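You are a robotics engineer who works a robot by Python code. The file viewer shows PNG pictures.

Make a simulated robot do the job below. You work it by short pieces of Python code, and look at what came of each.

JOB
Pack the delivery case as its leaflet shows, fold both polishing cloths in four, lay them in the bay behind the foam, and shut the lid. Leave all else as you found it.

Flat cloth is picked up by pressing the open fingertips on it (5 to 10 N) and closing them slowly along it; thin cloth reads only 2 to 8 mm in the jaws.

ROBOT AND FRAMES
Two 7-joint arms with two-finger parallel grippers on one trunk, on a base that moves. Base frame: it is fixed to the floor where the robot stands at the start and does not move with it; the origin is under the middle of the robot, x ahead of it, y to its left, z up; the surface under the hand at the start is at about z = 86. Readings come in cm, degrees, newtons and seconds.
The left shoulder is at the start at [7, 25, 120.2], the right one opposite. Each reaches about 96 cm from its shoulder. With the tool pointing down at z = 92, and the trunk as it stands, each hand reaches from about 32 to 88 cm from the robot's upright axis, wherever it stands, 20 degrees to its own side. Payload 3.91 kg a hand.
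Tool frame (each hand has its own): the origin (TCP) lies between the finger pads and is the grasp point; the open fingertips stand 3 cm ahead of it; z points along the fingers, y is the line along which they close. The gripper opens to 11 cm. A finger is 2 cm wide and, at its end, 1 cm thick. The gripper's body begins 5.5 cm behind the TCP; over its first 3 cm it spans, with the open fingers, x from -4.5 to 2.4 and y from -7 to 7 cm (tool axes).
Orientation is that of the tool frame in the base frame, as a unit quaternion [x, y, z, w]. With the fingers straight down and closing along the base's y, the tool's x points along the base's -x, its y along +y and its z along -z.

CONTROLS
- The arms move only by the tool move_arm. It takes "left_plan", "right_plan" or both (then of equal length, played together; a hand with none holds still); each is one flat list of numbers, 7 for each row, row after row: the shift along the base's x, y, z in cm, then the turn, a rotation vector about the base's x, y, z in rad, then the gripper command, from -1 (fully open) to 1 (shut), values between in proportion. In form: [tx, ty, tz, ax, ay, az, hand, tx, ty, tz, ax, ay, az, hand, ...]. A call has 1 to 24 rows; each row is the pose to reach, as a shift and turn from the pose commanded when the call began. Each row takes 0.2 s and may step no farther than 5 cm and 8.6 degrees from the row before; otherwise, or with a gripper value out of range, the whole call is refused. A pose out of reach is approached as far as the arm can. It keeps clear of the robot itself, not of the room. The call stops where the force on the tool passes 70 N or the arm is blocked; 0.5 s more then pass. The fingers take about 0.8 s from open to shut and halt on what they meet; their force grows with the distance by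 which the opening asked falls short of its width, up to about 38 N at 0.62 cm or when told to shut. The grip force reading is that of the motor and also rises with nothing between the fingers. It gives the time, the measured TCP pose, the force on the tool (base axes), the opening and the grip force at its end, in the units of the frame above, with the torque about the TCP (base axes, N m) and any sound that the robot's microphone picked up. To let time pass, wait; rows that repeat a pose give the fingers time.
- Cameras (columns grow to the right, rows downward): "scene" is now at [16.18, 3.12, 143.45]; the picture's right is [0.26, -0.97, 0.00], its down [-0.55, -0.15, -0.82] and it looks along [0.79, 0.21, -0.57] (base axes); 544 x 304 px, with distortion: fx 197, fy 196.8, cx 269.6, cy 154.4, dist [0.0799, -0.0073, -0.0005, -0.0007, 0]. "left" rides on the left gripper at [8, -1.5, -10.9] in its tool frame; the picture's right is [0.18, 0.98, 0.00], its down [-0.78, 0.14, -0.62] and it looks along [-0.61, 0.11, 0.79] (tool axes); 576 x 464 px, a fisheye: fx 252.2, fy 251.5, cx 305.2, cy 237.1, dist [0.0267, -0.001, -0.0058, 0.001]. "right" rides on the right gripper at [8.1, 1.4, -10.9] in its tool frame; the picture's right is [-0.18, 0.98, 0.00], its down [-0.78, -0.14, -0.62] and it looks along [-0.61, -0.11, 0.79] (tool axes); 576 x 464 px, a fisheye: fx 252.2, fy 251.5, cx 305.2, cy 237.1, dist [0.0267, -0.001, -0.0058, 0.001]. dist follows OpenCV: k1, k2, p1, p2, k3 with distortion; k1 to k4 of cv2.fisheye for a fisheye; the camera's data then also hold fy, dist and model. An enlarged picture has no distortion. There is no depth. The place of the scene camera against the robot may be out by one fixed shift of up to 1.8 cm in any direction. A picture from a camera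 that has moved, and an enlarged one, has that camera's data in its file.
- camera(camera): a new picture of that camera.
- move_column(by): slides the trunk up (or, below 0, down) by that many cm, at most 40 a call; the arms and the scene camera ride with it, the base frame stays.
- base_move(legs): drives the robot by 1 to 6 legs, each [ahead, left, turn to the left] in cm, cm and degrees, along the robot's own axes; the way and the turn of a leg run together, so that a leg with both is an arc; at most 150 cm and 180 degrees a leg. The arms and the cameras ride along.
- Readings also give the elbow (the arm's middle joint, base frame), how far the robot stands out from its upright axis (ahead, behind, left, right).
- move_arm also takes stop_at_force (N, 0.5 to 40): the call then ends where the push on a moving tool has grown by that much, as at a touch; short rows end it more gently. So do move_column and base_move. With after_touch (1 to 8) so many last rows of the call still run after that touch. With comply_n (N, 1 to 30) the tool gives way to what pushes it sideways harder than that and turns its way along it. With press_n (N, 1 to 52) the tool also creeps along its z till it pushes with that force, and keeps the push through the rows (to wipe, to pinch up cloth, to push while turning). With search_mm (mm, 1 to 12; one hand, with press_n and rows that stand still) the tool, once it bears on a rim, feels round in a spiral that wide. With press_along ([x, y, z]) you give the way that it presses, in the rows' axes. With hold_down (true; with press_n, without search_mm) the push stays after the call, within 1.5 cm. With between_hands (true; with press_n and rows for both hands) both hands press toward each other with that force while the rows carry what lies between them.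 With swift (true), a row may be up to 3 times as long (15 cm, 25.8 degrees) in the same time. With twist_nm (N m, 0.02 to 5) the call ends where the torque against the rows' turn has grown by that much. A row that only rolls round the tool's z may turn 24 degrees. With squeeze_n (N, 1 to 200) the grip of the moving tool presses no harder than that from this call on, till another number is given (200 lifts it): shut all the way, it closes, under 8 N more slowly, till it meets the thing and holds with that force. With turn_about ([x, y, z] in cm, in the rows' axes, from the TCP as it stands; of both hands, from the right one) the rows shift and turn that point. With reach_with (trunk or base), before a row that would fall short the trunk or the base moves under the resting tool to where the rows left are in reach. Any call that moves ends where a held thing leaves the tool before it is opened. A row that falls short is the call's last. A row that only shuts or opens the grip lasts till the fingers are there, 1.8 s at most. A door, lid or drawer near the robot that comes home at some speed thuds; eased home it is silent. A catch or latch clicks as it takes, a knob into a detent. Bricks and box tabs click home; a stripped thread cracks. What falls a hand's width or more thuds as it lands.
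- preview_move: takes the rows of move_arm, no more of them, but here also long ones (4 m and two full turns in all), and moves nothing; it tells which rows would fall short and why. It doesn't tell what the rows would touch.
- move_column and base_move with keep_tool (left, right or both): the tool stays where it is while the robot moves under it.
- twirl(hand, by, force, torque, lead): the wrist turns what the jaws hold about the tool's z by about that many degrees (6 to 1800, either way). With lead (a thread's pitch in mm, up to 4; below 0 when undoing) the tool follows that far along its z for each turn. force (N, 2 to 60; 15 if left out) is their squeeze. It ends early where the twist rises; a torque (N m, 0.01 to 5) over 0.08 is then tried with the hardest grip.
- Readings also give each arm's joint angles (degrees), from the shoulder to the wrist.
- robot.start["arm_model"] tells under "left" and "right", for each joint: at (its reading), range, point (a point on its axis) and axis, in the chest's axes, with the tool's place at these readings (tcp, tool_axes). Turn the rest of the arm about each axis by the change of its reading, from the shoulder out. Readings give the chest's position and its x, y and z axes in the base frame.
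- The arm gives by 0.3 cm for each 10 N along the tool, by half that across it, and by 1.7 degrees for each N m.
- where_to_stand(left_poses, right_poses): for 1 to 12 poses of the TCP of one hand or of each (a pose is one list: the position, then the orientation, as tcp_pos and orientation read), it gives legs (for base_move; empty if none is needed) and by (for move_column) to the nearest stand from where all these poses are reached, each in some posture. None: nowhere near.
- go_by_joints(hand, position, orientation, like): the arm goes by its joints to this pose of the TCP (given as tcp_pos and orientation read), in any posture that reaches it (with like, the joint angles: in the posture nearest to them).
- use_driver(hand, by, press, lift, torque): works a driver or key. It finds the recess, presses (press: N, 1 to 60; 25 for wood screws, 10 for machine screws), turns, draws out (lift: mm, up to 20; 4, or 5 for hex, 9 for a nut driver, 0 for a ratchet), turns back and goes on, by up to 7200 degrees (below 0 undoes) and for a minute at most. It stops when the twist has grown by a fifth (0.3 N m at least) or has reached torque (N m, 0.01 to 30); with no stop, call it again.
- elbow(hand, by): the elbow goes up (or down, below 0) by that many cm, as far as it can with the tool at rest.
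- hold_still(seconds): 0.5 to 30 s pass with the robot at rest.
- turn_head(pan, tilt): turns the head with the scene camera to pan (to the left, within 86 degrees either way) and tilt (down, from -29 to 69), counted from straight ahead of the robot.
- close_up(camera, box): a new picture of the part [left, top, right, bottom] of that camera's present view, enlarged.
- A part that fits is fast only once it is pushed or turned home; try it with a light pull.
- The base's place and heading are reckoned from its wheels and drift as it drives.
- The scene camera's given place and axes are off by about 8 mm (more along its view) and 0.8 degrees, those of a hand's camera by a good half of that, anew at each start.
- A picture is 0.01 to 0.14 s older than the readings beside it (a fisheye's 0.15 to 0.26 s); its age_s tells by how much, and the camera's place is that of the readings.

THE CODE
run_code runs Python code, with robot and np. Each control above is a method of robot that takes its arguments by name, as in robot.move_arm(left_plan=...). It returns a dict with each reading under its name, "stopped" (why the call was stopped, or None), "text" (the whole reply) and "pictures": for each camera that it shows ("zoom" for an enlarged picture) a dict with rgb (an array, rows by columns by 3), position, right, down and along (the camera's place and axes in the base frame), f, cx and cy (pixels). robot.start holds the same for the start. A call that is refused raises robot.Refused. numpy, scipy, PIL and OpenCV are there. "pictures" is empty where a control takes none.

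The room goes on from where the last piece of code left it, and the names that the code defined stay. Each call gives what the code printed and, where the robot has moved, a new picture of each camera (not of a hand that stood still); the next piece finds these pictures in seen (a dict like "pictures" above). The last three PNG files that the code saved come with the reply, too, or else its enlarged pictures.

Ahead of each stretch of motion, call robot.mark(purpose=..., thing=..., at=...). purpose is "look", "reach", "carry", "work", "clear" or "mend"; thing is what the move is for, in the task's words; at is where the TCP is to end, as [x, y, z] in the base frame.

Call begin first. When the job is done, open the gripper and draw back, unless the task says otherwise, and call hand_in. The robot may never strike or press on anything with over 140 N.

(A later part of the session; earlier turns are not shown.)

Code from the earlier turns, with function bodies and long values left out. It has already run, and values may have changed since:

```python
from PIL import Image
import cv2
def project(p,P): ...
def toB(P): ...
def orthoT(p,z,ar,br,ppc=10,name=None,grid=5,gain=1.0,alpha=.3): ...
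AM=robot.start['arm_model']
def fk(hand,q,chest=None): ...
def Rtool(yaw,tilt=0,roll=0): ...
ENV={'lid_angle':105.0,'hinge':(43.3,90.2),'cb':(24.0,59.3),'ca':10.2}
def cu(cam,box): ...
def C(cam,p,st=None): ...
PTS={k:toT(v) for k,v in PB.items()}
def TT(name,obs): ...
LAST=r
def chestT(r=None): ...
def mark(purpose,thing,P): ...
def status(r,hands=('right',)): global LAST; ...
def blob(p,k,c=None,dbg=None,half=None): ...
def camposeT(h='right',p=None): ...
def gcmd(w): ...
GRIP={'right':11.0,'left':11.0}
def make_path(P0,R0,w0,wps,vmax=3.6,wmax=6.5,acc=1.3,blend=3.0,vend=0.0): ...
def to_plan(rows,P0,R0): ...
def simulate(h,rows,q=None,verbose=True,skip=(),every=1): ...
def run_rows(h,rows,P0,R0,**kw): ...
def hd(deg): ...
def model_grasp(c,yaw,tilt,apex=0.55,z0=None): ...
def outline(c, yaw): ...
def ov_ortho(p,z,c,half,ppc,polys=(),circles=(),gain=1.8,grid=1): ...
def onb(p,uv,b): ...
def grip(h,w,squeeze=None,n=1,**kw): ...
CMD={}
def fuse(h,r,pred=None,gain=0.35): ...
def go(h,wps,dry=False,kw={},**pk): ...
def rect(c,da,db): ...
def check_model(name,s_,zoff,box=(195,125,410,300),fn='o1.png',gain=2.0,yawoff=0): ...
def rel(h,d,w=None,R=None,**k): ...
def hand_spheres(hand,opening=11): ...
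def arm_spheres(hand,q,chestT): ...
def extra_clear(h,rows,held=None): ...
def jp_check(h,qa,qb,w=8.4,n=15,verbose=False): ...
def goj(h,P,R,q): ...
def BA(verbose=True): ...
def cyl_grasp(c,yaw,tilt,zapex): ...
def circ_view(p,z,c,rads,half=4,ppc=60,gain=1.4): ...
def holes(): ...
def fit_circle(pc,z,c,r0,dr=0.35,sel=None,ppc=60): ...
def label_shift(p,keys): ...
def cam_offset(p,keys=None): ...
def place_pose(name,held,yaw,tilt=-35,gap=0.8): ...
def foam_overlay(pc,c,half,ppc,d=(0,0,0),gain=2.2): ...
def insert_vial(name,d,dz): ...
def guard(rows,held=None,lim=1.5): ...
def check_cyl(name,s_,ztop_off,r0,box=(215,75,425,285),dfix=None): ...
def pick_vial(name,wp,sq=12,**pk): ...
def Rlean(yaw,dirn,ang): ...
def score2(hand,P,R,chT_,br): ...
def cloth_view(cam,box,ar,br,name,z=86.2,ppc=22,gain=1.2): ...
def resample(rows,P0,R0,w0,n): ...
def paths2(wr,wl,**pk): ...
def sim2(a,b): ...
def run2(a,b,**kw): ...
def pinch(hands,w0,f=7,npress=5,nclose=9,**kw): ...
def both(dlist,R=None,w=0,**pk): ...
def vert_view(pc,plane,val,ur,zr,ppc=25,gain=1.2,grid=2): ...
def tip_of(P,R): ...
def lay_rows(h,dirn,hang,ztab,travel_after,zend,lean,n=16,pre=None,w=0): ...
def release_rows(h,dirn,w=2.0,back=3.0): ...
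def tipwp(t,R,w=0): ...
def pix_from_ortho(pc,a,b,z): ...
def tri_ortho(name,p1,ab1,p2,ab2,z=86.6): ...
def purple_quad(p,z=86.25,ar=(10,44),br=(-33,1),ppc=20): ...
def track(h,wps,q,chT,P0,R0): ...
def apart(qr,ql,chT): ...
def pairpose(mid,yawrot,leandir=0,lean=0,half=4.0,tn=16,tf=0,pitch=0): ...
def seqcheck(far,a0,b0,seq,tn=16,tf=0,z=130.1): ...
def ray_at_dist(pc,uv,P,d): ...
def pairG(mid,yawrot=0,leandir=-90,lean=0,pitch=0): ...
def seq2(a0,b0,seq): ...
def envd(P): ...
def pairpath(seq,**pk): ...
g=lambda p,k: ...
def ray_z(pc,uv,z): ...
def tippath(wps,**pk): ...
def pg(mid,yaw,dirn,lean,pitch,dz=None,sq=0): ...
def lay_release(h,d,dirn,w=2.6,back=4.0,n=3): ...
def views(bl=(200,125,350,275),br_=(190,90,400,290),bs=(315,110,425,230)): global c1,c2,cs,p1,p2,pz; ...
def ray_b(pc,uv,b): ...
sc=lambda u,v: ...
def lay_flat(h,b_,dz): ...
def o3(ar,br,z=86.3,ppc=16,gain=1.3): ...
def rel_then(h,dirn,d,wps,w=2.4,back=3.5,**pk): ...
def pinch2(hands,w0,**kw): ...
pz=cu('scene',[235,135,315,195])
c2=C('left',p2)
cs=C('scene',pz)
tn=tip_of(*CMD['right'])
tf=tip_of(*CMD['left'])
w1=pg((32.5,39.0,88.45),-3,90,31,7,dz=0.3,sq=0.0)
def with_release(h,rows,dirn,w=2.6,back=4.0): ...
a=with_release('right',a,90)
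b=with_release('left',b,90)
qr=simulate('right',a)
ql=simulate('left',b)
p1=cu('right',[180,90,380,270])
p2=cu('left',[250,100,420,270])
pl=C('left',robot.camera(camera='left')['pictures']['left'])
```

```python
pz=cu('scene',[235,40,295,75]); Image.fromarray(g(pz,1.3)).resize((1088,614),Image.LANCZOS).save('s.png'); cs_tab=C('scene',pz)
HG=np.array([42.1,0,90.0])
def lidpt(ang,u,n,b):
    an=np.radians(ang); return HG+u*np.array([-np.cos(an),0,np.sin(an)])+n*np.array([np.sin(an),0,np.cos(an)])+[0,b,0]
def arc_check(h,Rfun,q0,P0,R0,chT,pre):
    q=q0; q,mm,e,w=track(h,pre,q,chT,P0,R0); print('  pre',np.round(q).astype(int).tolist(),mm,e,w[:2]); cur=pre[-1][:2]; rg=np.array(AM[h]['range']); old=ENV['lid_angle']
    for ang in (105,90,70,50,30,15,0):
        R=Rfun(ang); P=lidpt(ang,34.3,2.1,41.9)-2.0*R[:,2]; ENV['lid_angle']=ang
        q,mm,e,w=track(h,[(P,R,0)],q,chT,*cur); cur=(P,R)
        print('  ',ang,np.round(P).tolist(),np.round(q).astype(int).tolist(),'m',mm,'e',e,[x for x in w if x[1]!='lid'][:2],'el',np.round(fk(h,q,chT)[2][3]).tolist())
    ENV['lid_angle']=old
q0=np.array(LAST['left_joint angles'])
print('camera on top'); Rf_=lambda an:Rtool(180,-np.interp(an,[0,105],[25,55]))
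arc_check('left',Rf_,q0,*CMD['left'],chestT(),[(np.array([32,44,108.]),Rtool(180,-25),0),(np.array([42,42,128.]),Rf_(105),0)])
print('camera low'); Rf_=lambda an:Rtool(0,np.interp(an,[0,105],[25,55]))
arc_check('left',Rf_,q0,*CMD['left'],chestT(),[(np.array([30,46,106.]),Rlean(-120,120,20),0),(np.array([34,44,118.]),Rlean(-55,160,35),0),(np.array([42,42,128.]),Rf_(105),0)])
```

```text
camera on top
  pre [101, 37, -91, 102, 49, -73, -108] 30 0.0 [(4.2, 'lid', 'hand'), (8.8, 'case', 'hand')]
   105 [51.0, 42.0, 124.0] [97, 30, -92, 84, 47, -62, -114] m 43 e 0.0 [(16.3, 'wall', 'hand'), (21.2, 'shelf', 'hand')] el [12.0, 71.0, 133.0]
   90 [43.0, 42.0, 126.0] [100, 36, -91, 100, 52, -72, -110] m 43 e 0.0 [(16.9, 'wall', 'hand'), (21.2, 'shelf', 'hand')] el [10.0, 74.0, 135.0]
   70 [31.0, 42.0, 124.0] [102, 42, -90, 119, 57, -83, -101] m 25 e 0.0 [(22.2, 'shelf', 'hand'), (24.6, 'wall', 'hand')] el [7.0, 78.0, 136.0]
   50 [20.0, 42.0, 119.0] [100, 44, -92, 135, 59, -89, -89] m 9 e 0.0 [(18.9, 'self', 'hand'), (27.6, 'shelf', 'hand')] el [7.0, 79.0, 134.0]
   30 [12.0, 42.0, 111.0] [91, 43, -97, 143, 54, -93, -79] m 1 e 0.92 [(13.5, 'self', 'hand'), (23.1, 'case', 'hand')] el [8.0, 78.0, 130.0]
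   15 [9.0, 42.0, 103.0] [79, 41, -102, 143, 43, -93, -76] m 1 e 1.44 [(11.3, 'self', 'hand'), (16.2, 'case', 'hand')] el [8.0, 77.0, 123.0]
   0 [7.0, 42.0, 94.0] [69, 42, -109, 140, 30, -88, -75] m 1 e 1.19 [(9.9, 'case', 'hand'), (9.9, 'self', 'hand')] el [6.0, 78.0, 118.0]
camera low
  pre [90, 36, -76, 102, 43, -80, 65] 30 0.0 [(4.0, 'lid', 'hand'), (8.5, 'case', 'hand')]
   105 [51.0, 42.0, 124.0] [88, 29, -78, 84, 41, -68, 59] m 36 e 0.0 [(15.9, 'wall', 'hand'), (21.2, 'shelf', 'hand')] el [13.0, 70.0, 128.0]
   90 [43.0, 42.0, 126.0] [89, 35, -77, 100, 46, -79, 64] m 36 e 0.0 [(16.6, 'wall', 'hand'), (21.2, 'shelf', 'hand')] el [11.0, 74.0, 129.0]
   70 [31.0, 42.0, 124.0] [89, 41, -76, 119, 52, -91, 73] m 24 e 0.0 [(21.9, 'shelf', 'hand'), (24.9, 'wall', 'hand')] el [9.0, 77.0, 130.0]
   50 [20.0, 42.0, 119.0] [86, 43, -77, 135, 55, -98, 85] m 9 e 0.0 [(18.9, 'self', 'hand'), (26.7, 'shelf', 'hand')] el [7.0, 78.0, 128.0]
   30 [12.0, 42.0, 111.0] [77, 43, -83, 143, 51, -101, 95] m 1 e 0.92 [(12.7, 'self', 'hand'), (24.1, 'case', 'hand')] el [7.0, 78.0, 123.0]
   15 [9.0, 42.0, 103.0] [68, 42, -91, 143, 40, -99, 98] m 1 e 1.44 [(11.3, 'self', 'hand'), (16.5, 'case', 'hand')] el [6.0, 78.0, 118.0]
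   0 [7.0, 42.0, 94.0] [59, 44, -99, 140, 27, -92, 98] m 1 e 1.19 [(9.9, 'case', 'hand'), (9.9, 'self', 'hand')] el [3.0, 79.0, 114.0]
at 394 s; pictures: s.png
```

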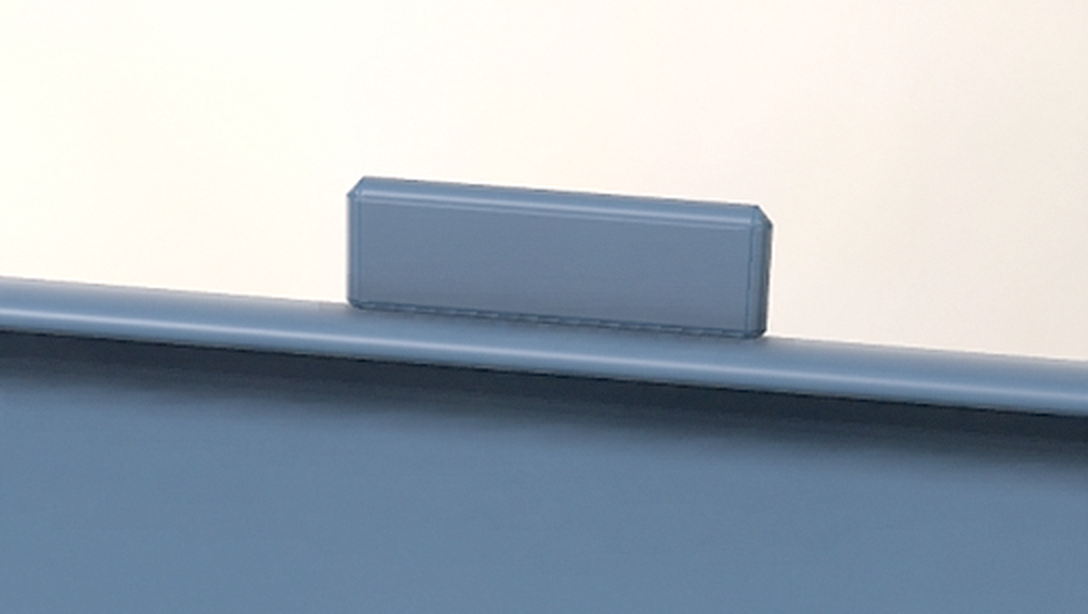

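```python
def Rlid(an): return Rtool(180,-np.interp(an,[0,30,55,80,105],[6,4,10,22,32]))
arc_check('left',Rlid,q0,*CMD['left'],chestT(),[(np.array([32,44,108.]),Rtool(180,-20),0),(np.array([42,42,128.]),Rlid(105),0)])
Pt=lidpt(105,34.5,2.1,41.9); Rg=Rlid(105); Ppre=Pt-1.7*Rg[:,2]-6.0*Rg[:,2]
wl=[(np.array([33.5,44.0,104.0]),Rlean(180,135,24),4.0),(np.array([39.0,42.3,124.0]),Rtool(180,-30),9.0),(Ppre,Rg,10.2)]
wr=[(np.array([22.5,39.5,100.5]),Rlean(0,150,28),3.0),(np.array([17.0,22.0,103.0]),Rlean(5,170,15),4.0),(np.array([15.0,9.0,102.0]),Rtool(12,12),5.0)]
a,b=paths2(wr,wl); sim2(a,b); extra_clear('right',a); extra_clear('left',b); print(Pt,Ppre)
```

```text
pre [104, 32, -89, 89, 75, -81, -122] 30 0.0 [(4.2, 'lid', 'hand'), (8.9, 'case', 'hand')]
   105 [52.0, 42.0, 124.0] [100, 23, -90, 66, 74, -74, -134] m 34 e 0.0 [(9.9, 'wall', 'hand'), (21.2, 'shelf', 'hand')] el [14.0, 66.0, 136.0]
   90 [43.0, 42.0, 126.0] [103, 29, -89, 82, 79, -83, -126] m 32 e 0.0 [(10.5, 'wall', 'hand'), (21.2, 'shelf', 'hand')] el [12.0, 70.0, 137.0]
   70 [32.0, 42.0, 125.0] [104, 36, -88, 101, 87, -91, -115] m 24 e 0.0 [(17.6, 'wall', 'hand'), (21.5, 'shelf', 'hand')] el [9.0, 74.0, 137.0]
   50 [21.0, 42.0, 120.0] [101, 41, -89, 117, 93, -92, -104] m 23 e 0.0 [(25.3, 'shelf', 'hand'), (26.6, 'self', 'fore')] el [8.0, 77.0, 135.0]
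   30 [13.0, 42.0, 111.0] [94, 44, -93, 129, 88, -87, -94] m 15 e 0.0 [(22.0, 'self', 'fore'), (26.0, 'case', 'hand')] el [7.0, 79.0, 131.0]
   15 [9.0, 42.0, 103.0] [86, 44, -100, 135, 73, -83, -87] m 9 e 0.0 [(18.2, 'case', 'hand'), (18.3, 'self', 'hand')] el [7.0, 79.0, 127.0]
   0 [8.0, 42.0, 94.0] [76, 42, -108, 133, 58, -78, -84] m 9 e 0.0 [(9.6, 'case', 'hand'), (13.3, 'table', 'hand')] el [7.0, 78.0, 122.0]
sim 15 rows; end q [76, 52, -90, 131, -115, 83, -112] limit margin 7 [(5.1, 'case', 'hand', 0), (9.3, 'table', 'hand', 0), (12.3, 'ltable', 'hand', 0), (17.0, 'lid', 'hand', 0)]
sim 15 rows; end q [104, 25, -89, 71, 76, -79, -132] limit margin 30 [(4.3, 'lid', 'hand', 0), (9.0, 'case', 'hand', 0), (11.0, 'table', 'hand', 0), (12.3, 'ltable', 'hand', 0)]
  hands apart (2.6, 0) elbows [  2. -28. 123.] [ 13.  67. 138.]
   every row is in reach
  fingers/things [(1.1, 'f:case', 0), (4.7, 'f:table', 0), (6.4, 'V4', 0), (6.5, 'V3', 0), (7.8, 'Vjar', 6)]
  fingers/things [(3.9, 'f:lid', 14), (4.8, 'f:case', 0), (5.7, 'f:table', 0), (13.8, 'f:wall', 14), (15.3, 'f:ltable', 0)]
[ 53.05770129  41.9        122.78092101] [ 48.97732296  41.9        129.31089135]
at 394 s; pictures: scene
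```

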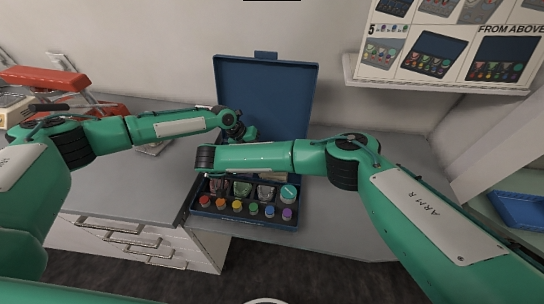

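```python
mark('reach','lid',Pt-1.7*Rg[:,2])
r=run2(a,b)
pz=cu('scene',[200,135,320,235]); Image.fromarray(g(pz,1.25)).resize((1088,614),Image.LANCZOS).save('s.png'); cs=C('scene',pz)
p2=cu('left',[200,100,420,280]); c2=C('left',p2); Image.fromarray(g(p2,1.2)).save('z.png')
```

```text
right stop: None P [ 14.99   8.9  102.09] ang [11.9 12.1 -0.2] w 4.95 gf 0.0 F [ 0.3  0.4 -1.1] q [76, 52, -90, 131, -116, 83, -111] sw 88 el [2.0, -28.0, 123.0] chest z 129.58 [(17.6, 'self', 'hand'), (20.1, 'case', 'hand')]
left stop: None P [ 48.83  42.01 129.26] ang [-1.799e+02 -3.180e+01  1.000e-01] w 10.17 gf 0.1 F [-0.9 -0.6 -0.5] q [104, 26, -88, 73, 76, -79, -131] sw 91 el [13.0, 68.0, 139.0] chest z 129.58 [(12.6, 'lid', 'hand'), (13.4, 'wall', 'hand')]
   | left joints allow a turn about the tool's z of: [40.0, -360.0]
   | right joints allow a turn about the tool's z of: [300.0, -60.0]
at 399 s; pictures: scene, right, left, s.png, z.png
```

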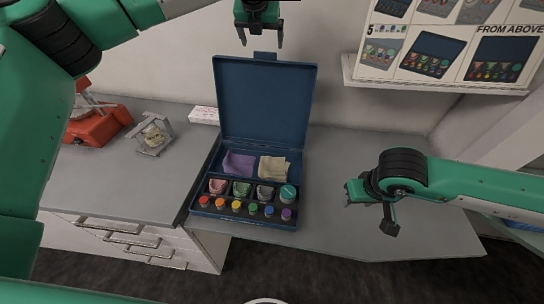

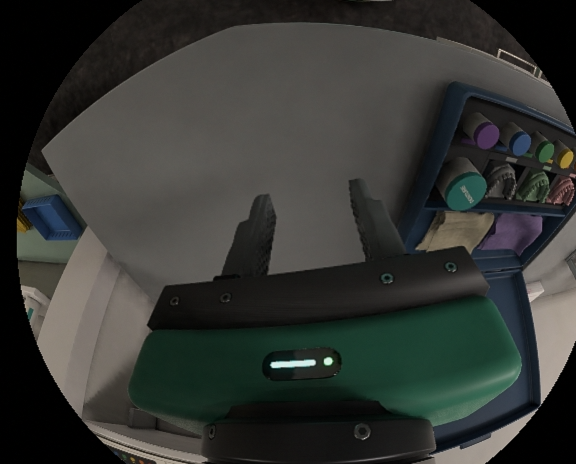

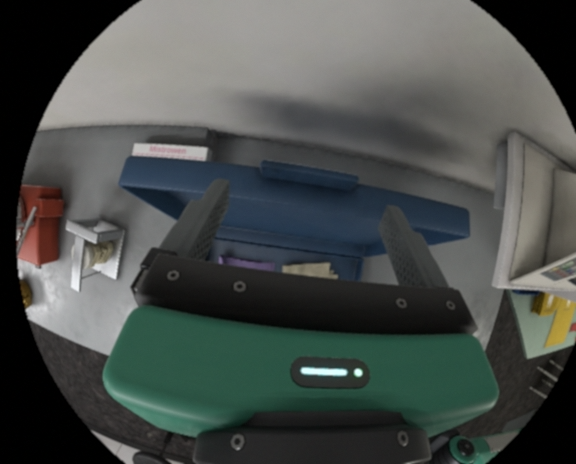

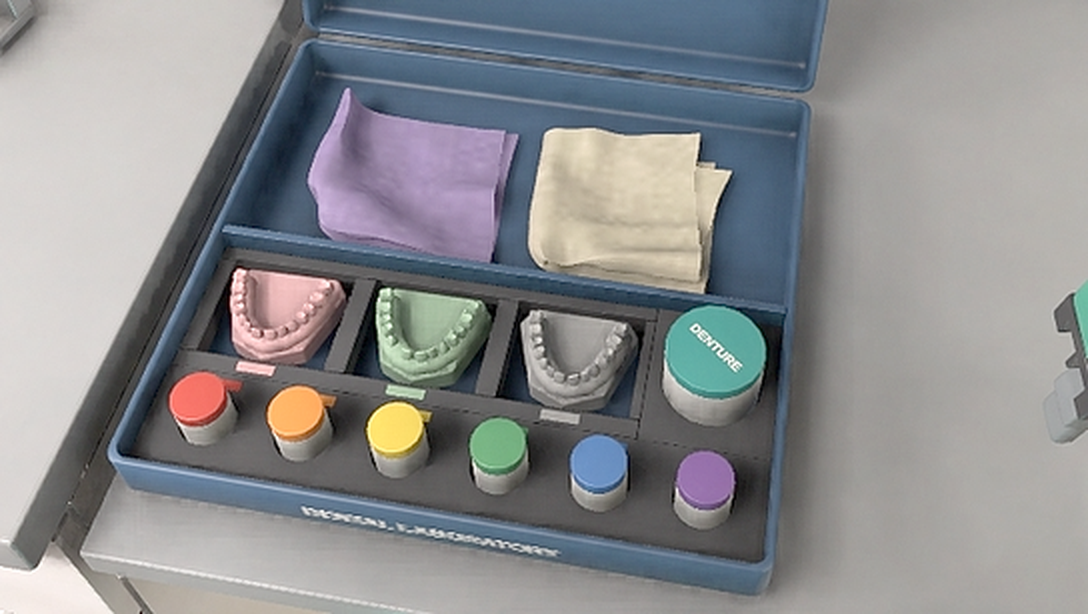

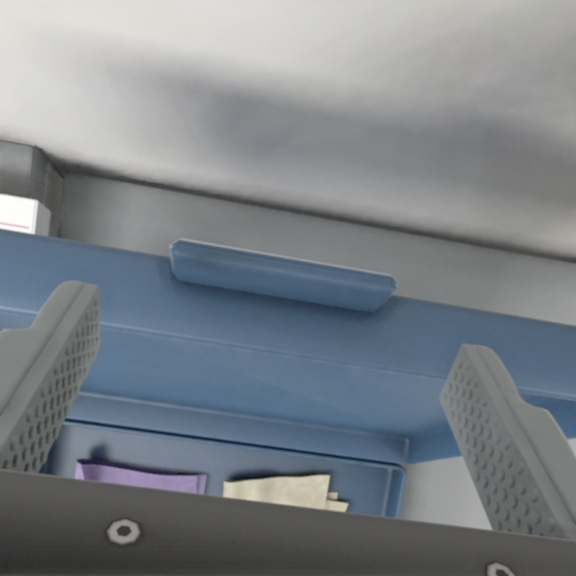

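```python
pz=cu('scene',[218,145,296,188]); cs=C('scene',pz); Image.fromarray(g(pz,1.25)).resize((1632,921),Image.LANCZOS).save('s.png')
p1=cu('right',[405,190,555,280]); c1=C('right',p1)
p3=cu('left',[210,235,350,300]); c3=C('left',p3)
Image.fromarray(np.hstack([g(p1,1.3),g(p3,1.3)])).save('z.png')
```

```text
at 399 s; pictures: s.png, z.png
```

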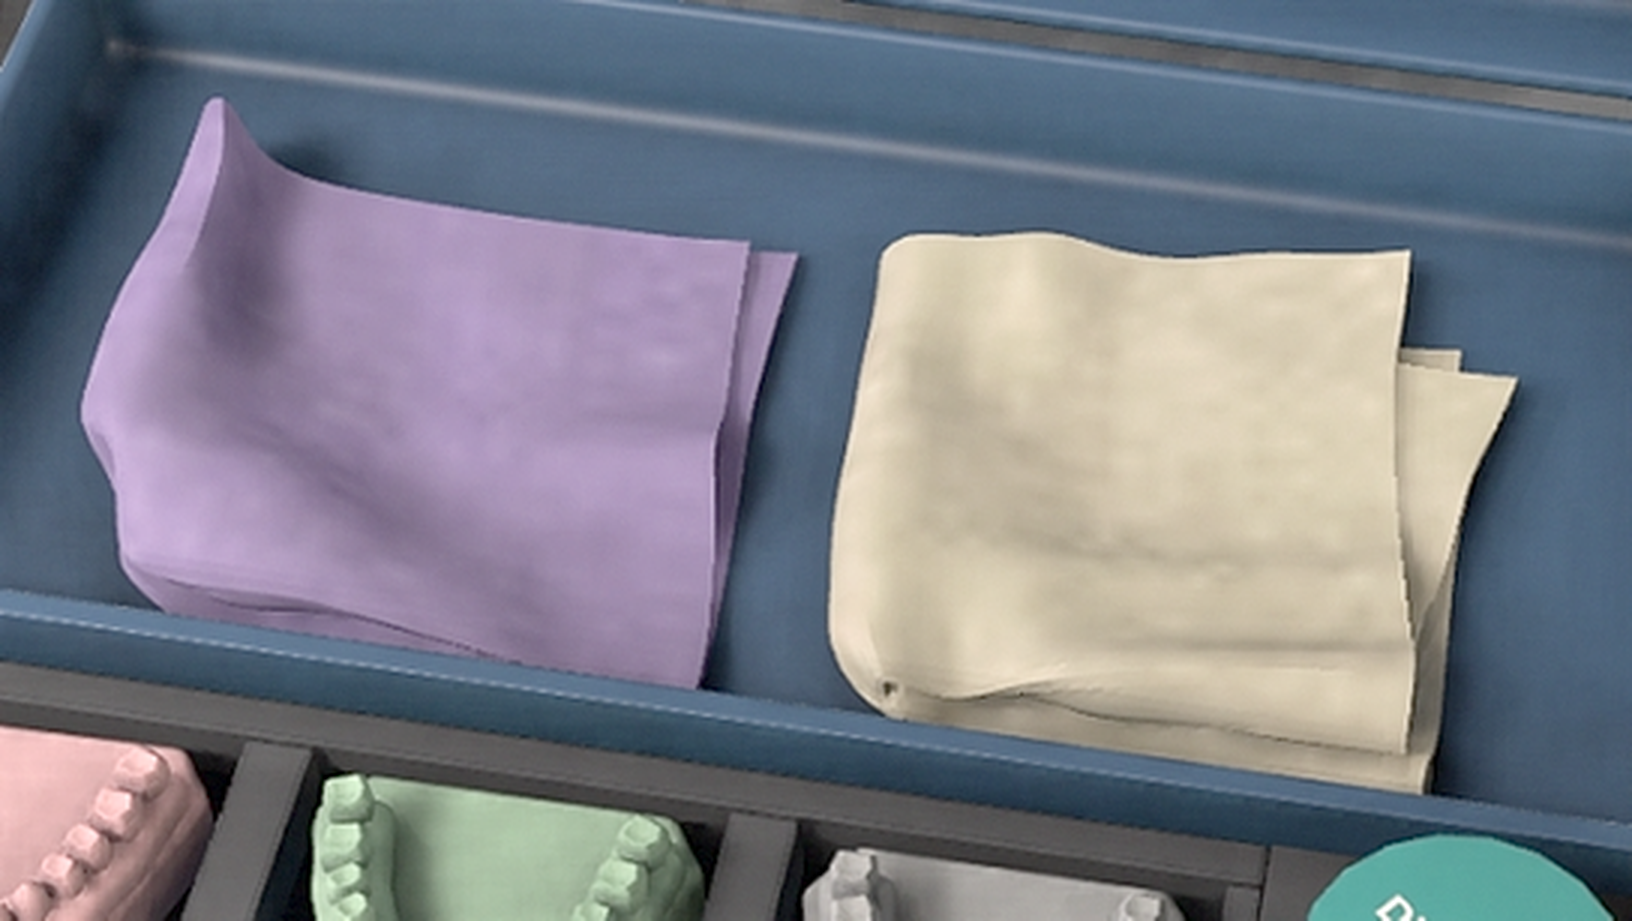

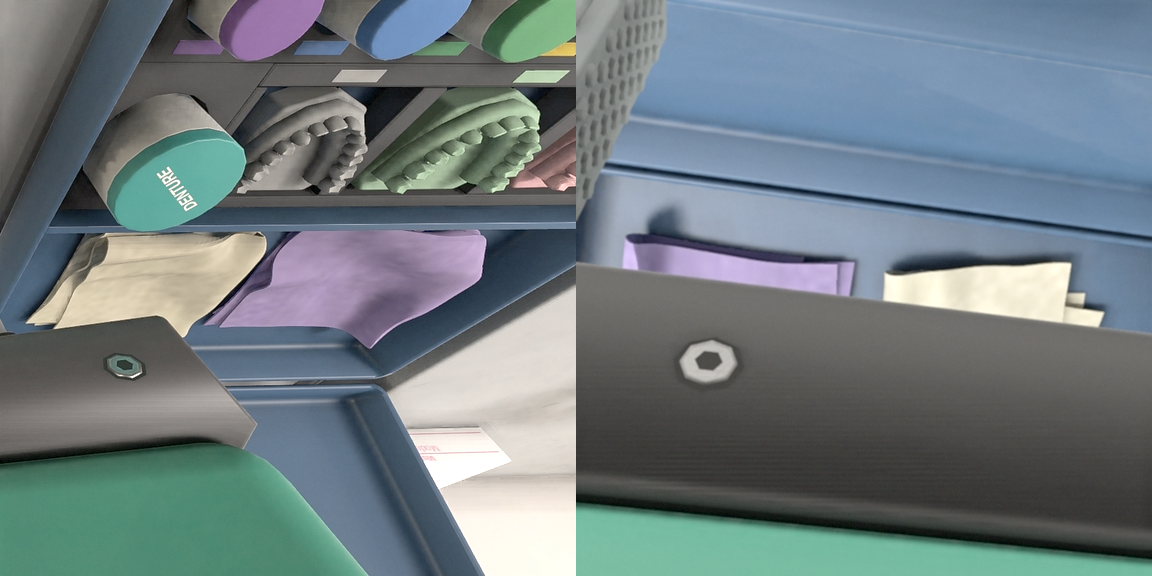

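```python
s3=lambda u,v:(u/3,v/3)
TT('purple peak',[(cs,s3(217,99)),(c1,(372,347)),(c3,(627-576,236))])
TT('purple bulge',[(cs,s3(82,412)),(c1,(483,275))])
TT('purple top corner',[(cs,s3(750,241)),(c1,(222,326)),(c3,(838-576,262))])
TT('purple inner corner',[(cs,s3(797,254)),(c3,(855-576,262))])
TT('beige crease far',[(cs,s3(895,240)),(c3,(887-576,272)),(c1,(186,335))])
TT('beige top corner',[(cs,s3(1409,251)),(c3,(1071-576,262))])
TT('beige inner corner',[(cs,s3(1517,378)),(c3,(1104-576,311)),(c1,(27,322))])
TT('beige bottom corner',[(cs,s3(1460,351)),(c3,(1085-576,293))])
TT('beige near top',[(cs,s3(1407,752)),(c1,(108,233))])
print(np.round(ray_z(c3,(804-576,256),87.1),1))
pt=cu('scene',[240,42,290,70]); ct=C('scene',pt); p2=cu('left',[250,135,370,215]); c2=C('left',p2)
Image.fromarray(g(pt,1.3)).resize((1088,614),Image.LANCZOS).save('s.png'); Image.fromarray(g(p2,1.3)).resize((1152,1152),Image.LANCZOS).save('z.png')
```

```text
purple peak [38.45 55.59 89.09] [0.17 0.27 0.19]
purple bulge [29.71 55.24 89.49] [0.04 0.04]
purple top corner [38.12 44.39 87.2 ] [0.07 0.29 0.25]
purple inner corner [38.34 43.35 86.7 ] [0.07 0.07]
beige crease far [38.18 41.4  87.84] [0.13 0.08 0.11]
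beige top corner [40.1  30.99 87.26] [0.07 0.07]
beige inner corner [37.33 28.59 87.1 ] [0.07 0.18 0.18]
beige bottom corner [38.25 29.69 86.55] [0.07 0.07]
beige near top [27.31 29.65 87.96] [0.13 0.13]
[38.4 46.2 87.1]
at 399 s; pictures: s.png, z.png
```

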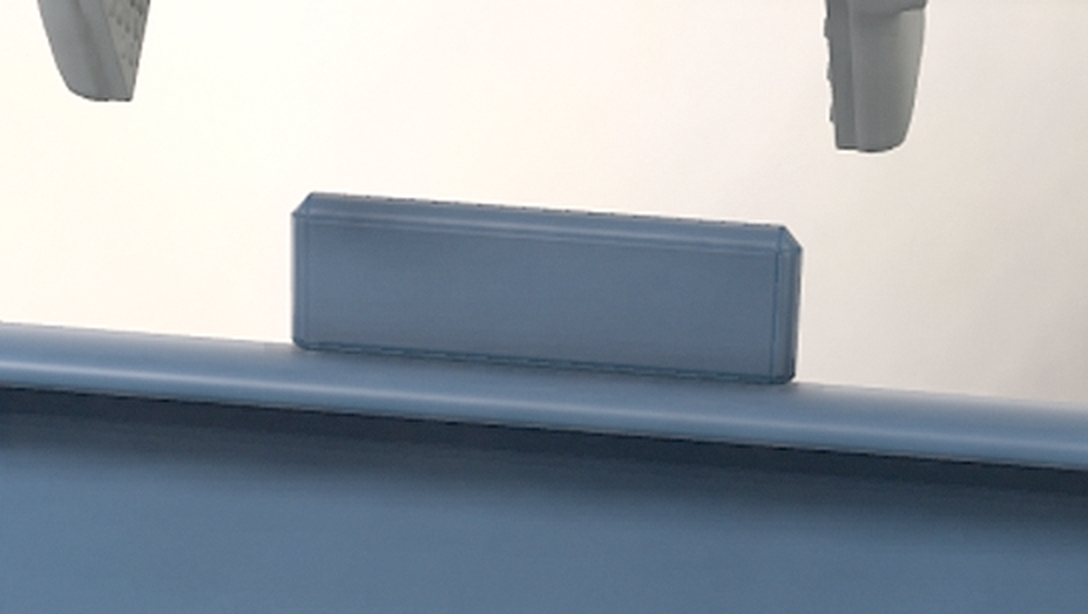

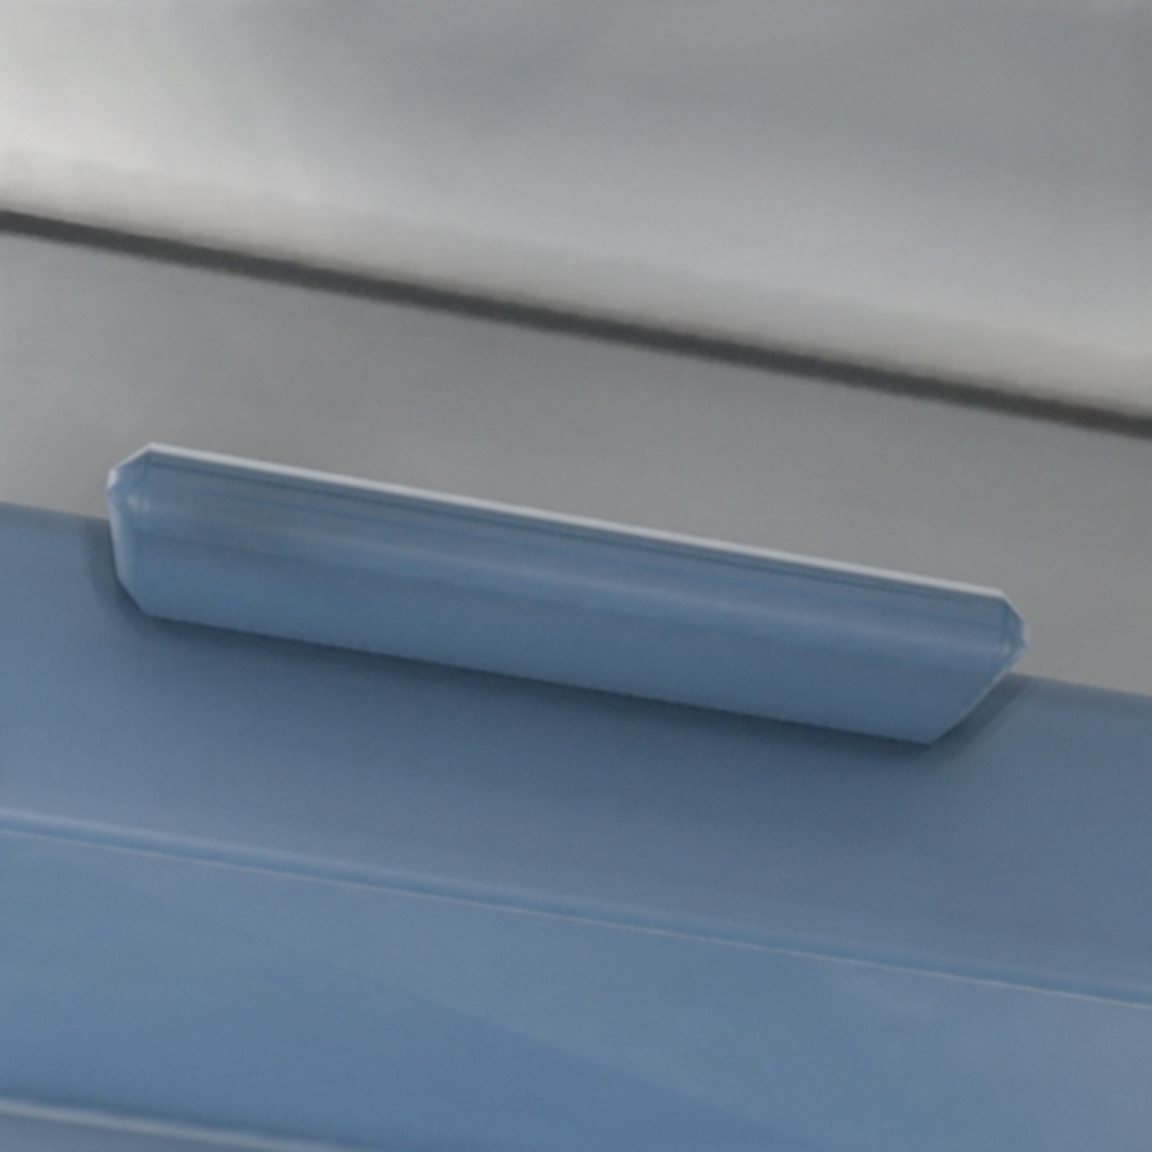

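```python
h2=lambda u,v:(u/2,v/2)
def inlid(X,ang=105):
    an=np.radians(ang); d=X-HG; return np.round([d@np.array([-np.cos(an),0,np.sin(an)]),d@np.array([np.sin(an),0,np.cos(an)]),X[1]],2)
for n,s_,l_ in (('top outer L',(313,193),(152,445)),('top outer R',(783,226),(1003,591)),('top inner L',(305,218),(135,510)),('top inner R',(778,250),(1000,650)),('base inner L',(303,349),(147,612)),('base inner R',(787,383),(930,743))):
    X=TT(n,[(ct,h2(*s_)),(c2,h2(*l_))]); print('    lid u,n,b',inlid(X))
pl=C('left',robot.camera(camera='left')['pictures']['left']); psn=C('scene',robot.camera(camera='scene')['pictures']['scene']); pr=C('right',robot.camera(camera='right')['pictures']['right'])
for k in ('Lpink','Llgreen','Lgrey'):
    for n,p in (('S',psn),('R',pr)):
        o=blob(p,k,PTS[k])
        if o is not None: print(n,k,np.round(o[0]-PTS[k],2))
p5=cu('left',[100,130,480,260]); c5=C('left',p5)
im=g(p5,1.3).copy(); 
def draw(im,pc,pts,col=(255,255,0)):
    uv=project(pc,toB(np.array(pts,float)))
    for u,v in uv:
        if np.isfinite(u): cv2.circle(im,(int(round(u)),int(round(v))),2,col,-1)
draw(im,c5,[lidpt(105,32.6,n_,b_) for n_ in (0.1,3.2) for b_ in np.linspace(24.2,59.7,12)])
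Image.fromarray(im).resize((1152,1152),Image.LANCZOS).save('z.png')
```

```text
top outer L [ 53.74  45.49 123.29] [0.04 0.04]
    lid u,n,b [35.17  2.62 45.49]
top outer R [ 53.76  38.12 123.3 ] [0.01 0.01]
    lid u,n,b [35.19  2.65 38.12]
top inner L [ 53.23  45.54 123.11] [0.01 0.01]
    lid u,n,b [34.87  2.18 45.54]
top inner R [ 53.28  38.07 123.16] [0.06 0.06]
    lid u,n,b [34.92  2.21 38.07]
base inner L [ 52.63  45.51 121.37] [0.03 0.03]
    lid u,n,b [33.03  2.05 45.51]
base inner R [ 52.66  37.94 121.37] [0.09 0.09]
    lid u,n,b [33.04  2.08 37.94]
S Lpink [-0.04  0.01  0.  ]
R Lpink [-0.2  -0.26  0.  ]
R Llgreen [-0.18 -0.24  0.  ]
S Lgrey [-0.04 -0.14  0.  ]
R Lgrey [-0.13 -0.27  0.  ]
at 399 s; pictures: z.png
```

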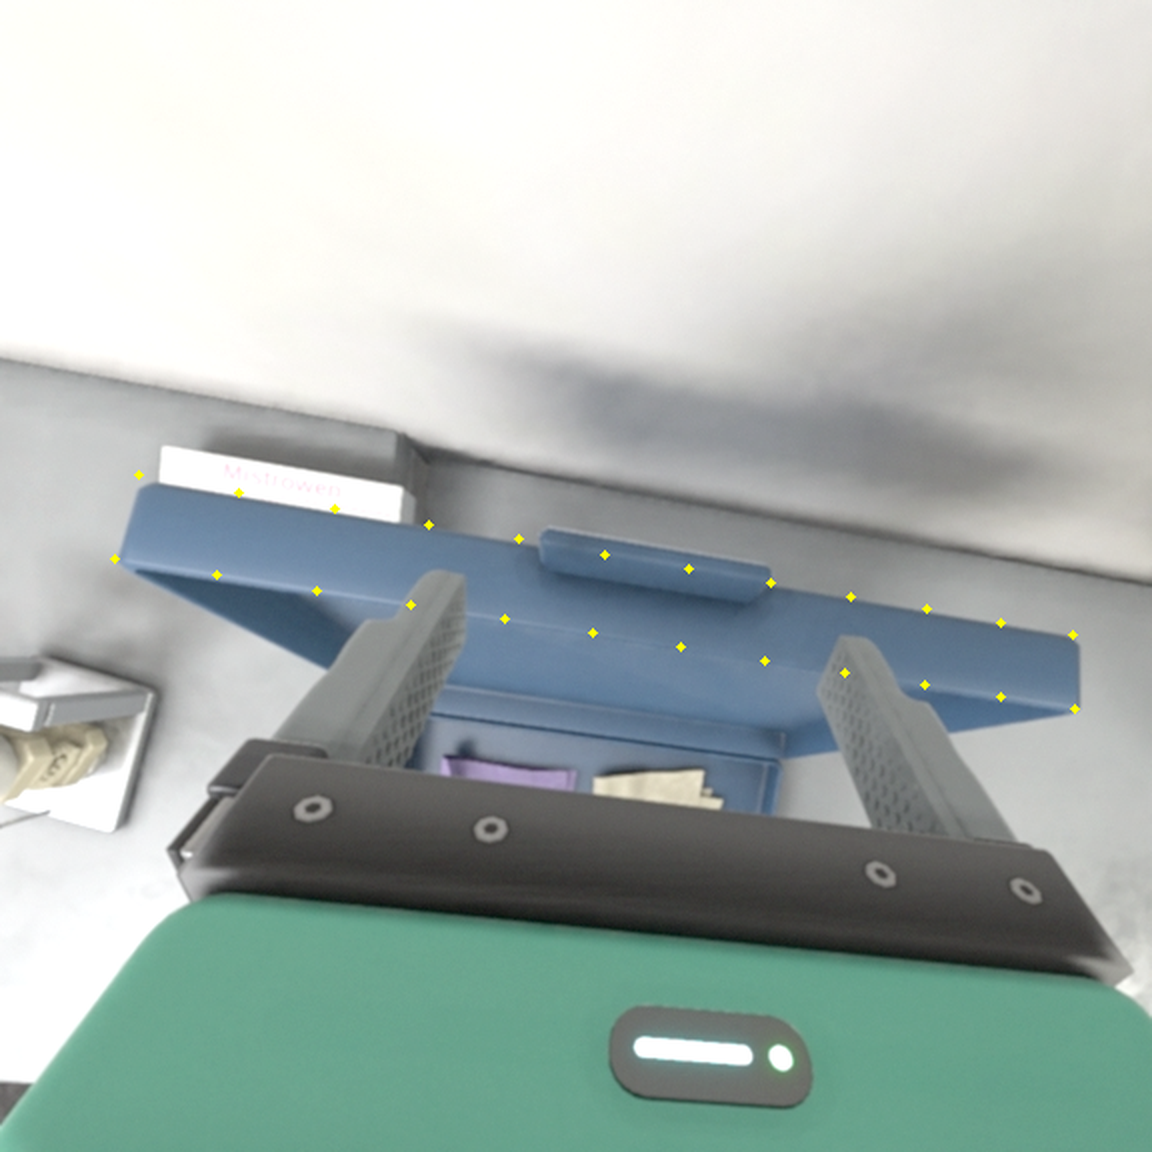

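```python
UP,NP,BP=34.65,2.5,41.8
def lidpose(an):
    R=Rlid(an); return lidpt(an,UP,NP,BP)-1.8*R[:,2],R
Pg,Rg=lidpose(105)
rows=make_path(*CMD['left'],GRIP['left'],[(Pg-2.5*Rg[:,2],Rg,10.0),(Pg,Rg,9.6)],vmax=1.6,acc=0.7,blend=1.0); ql=simulate('left',rows)
mark('reach','lid',Pg)
r=run_rows('left',rows,*CMD['left']); status(r,('left',)); fuse('left',r,rows[-1][:2])
p2=cu('left',[190,110,430,270]); pt=cu('scene',[235,35,295,75])
Image.fromarray(g(p2,1.2)).save('z.png'); Image.fromarray(g(pt,1.2)).resize((1088,614),Image.LANCZOS).save('s.png')
print(Pg,CMD['left'][0])
```

```text
sim 7 rows; end q [99, 22, -90, 65, 74, -74, -135] limit margin 37 [(6.2, 'lid', 'hand', 6), (9.3, 'wall', 'hand', 6), (21.1, 'shelf', 'hand', 2), (30.1, 'self', 'fore', 3)]
left stop: None P [ 52.44  41.84 124.57] ang [-179.7  -32.3   -0. ] w 9.61 gf 0.1 F [0.9 0.  4.5] q [100, 22, -91, 66, 75, -74, -134] sw 92 el [14.0, 66.0, 136.0] chest z 129.35 [(6.7, 'lid', 'hand'), (9.9, 'wall', 'hand')]
   | left joints allow a turn about the tool's z of: [30.0, -360.0]
[ 52.5290398   41.8        124.34876884] [ 52.51964774  41.79940635 124.44266512]
at 400 s; pictures: scene, left, z.png, s.png
```

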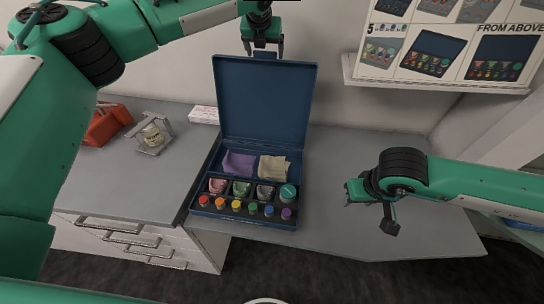

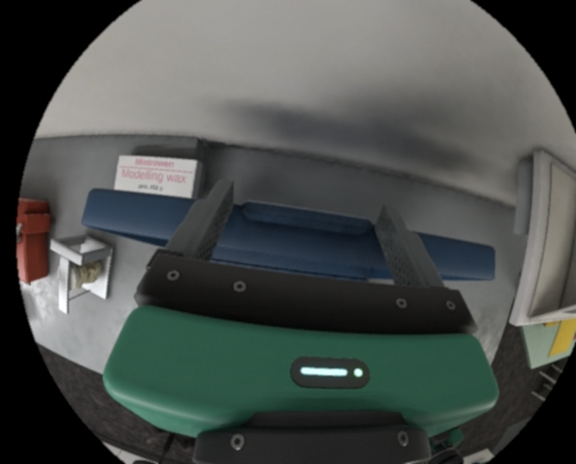

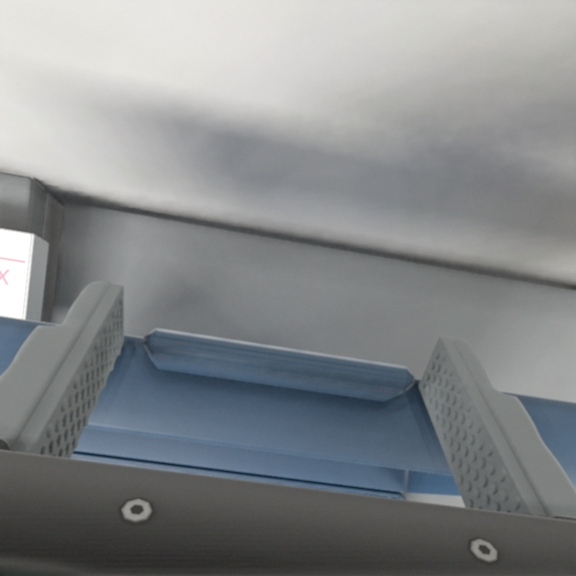

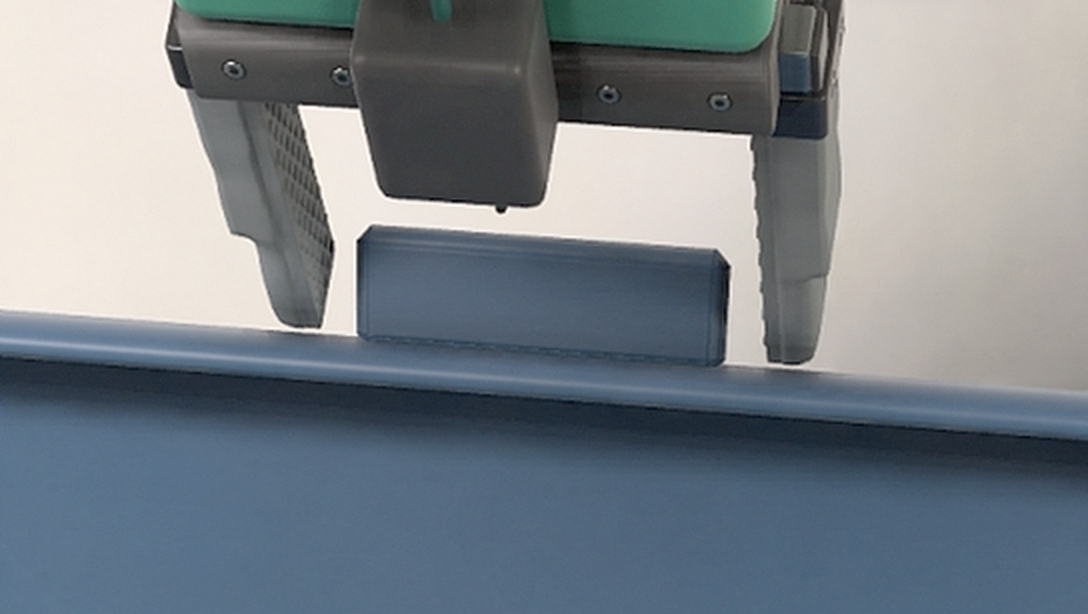

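```python
UP=34.96
def lidpose(an):
    R=Rlid(an); return lidpt(an,UP,NP,BP)-2.0*R[:,2],R
Pg,Rg=lidpose(105); print(Pg)
P0,R0=CMD['left']; P0=np.array([52.529,41.8,124.349])
r=run_rows('left',[(Pg,Rg,9.3),(Pg,Rg,8.6),(Pg,Rg,0)],P0,R0,squeeze_n=7); status(r,('left',)); CMD['left']=(Pg,Rg)
p2=cu('left',[190,110,430,270]); pt=cu('scene',[235,35,295,75])
Image.fromarray(g(p2,1.2)).save('z.png'); Image.fromarray(g(pt,1.2)).resize((1088,614),Image.LANCZOS).save('s.png')
```

```text
[ 52.50328985  41.8        124.81781547]
left stop: None P [ 52.4   41.81 124.75] ang [179.8 -31.8  -0.2] w 8.01 gf 6.5 F [-0.2 -0.9  0.3] q [101, 22, -90, 65, 75, -74, -135] sw 92 el [14.0, 66.0, 136.0] chest z 129.34 [(6.9, 'lid', 'hand'), (9.6, 'wall', 'hand')]
   | left joints allow a turn about the tool's z of: [30.0, -360.0]
at 402 s; pictures: scene, left, z.png, s.png
```

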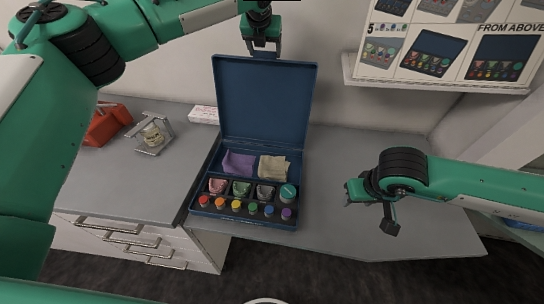

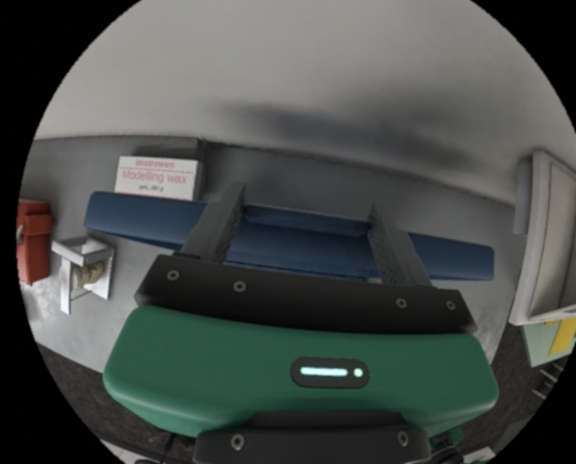

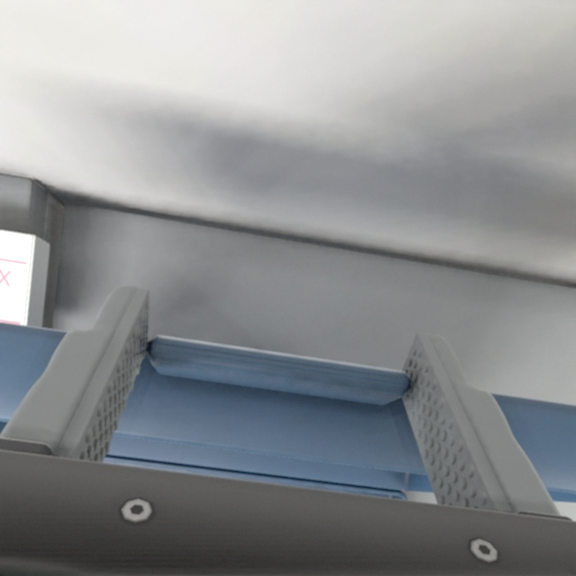

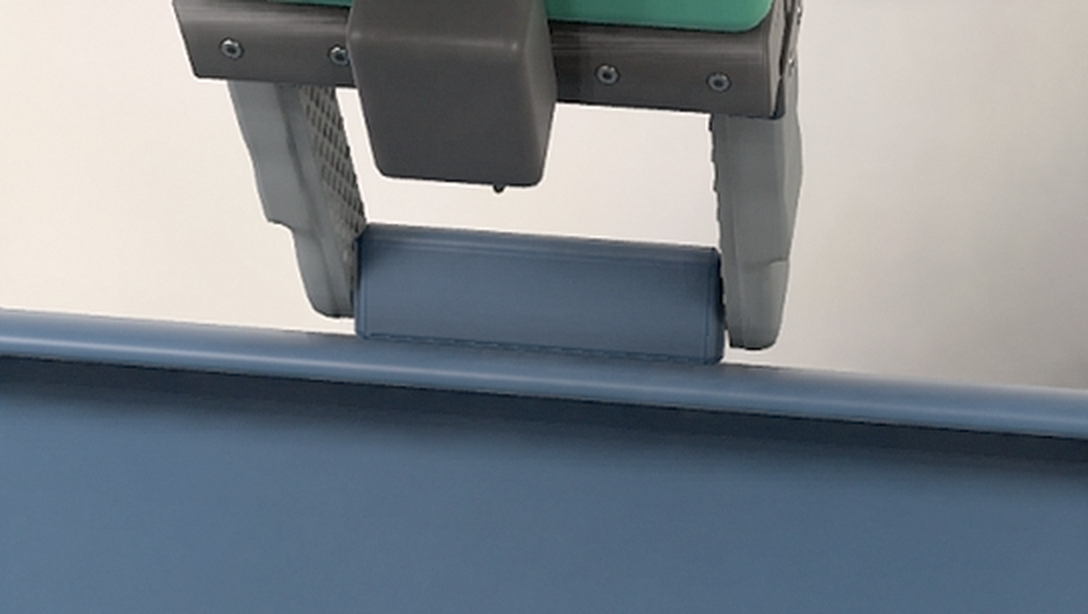

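```python
def lidpose(an):
    R=Rtool(180,-np.interp(an,[0,30,55,80,105],[6,4,10,22,32])); return lidpt(an,np.interp(an,[0,40,105],[34.72,34.9,34.96]),NP,BP)-2.0*R[:,2],R
def arc_rows(a0,a1,n):
    u=np.linspace(0,1,n+1)[1:]; u=0.35*u+0.65*(3*u*u-2*u**3)
    return [(*lidpose(a0+(a1-a0)*x),0) for x in u]
rows=arc_rows(105,55,15); ql=simulate('left',rows,skip=('lid',))
mark('work','lid',lidpose(0)[0])
r=run_rows('left',rows,*CMD['left']); ENV['lid_angle']=55; status(r,('left',)); CMD['left']=rows[-1][:2]; print(rows[-1][0],r['left_wrist_torque'])
p2=cu('left',[190,110,430,270]); Image.fromarray(g(p2,1.2)).save('z.png')
```

```text
sim 15 rows; end q [103, 40, -88, 113, 94, -92, -108] limit margin 23 [(10.1, 'wall', 'hand', 0), (21.1, 'shelf', 'hand', 0), (27.6, 'self', 'fore', 14), (36.6, 'case', 'hand', 14)]
left stop: None P [ 23.62  41.77 121.89] ang [-1.799e+02 -1.040e+01 -1.000e-01] w 8.02 gf 6.8 F [ 1.6 -1.8 -4.4] q [103, 40, -88, 113, 93, -93, -106] sw 92 el [8.0, 77.0, 137.0] chest z 129.39 [(7.4, 'lid', 'hand'), (27.3, 'self', 'fore')]
   | left joints allow a turn about the tool's z of: [60.0, -280.0]
[ 23.7748243   41.8        122.00330505] [0.08, -0.08, 0.15]
at 405 s; pictures: scene, left, z.png
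```

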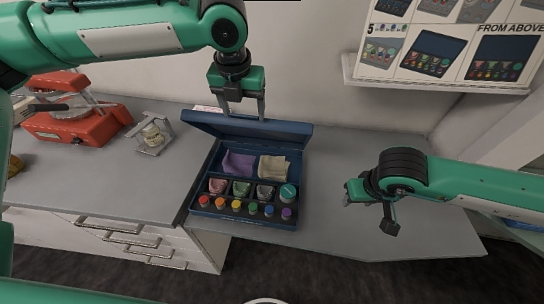

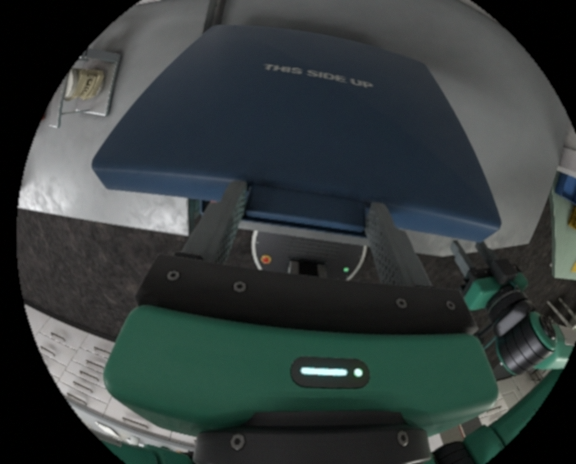

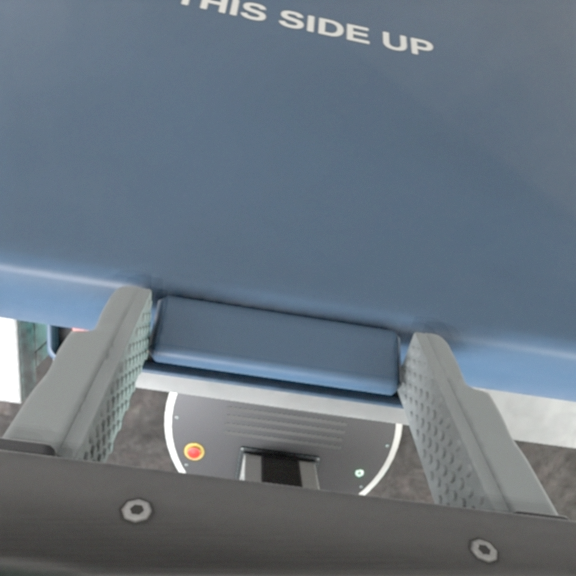

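```python
c2=C('left',p2); P,R=camposeT('left'); print(P)
for n,uv,bb in (('end L',(153,355),45.75),('end R',(398,390),37.85),('base L',(160,298),45.7),('base R',(399,334),37.9)):
    X=ray_b(c2,uv,bb); print(n,np.round((X-P)@R,2),inlid(X,55))
psn=C('scene',seen['scene'])
for k in ('Lpink','Llgreen','Lgrey'):
    o=blob(psn,k,PTS[k])
    if o is not None: print(k,np.round(o[0]-PTS[k],2))
pt=cu('scene',[205,90,285,135]); Image.fromarray(g(pt,1.2)).resize((1088,614),Image.LANCZOS).save('s.png')
```

```text
[ 23.7714819   41.71849111 122.14411278]
end L [-1.78 -4.04  3.77] [34.18  0.22 45.75]
end R [-0.67  3.87  2.15] [35.17  1.93 37.85]
base L [ 0.06 -3.98  4.35] [32.87  1.64 45.7 ]
base R [0.48 3.82 3.67] [33.3   2.34 37.9 ]
Lpink [-0.04  0.03  0.  ]
Lgrey [ 0.05 -0.01  0.  ]
at 405 s; pictures: s.png
```

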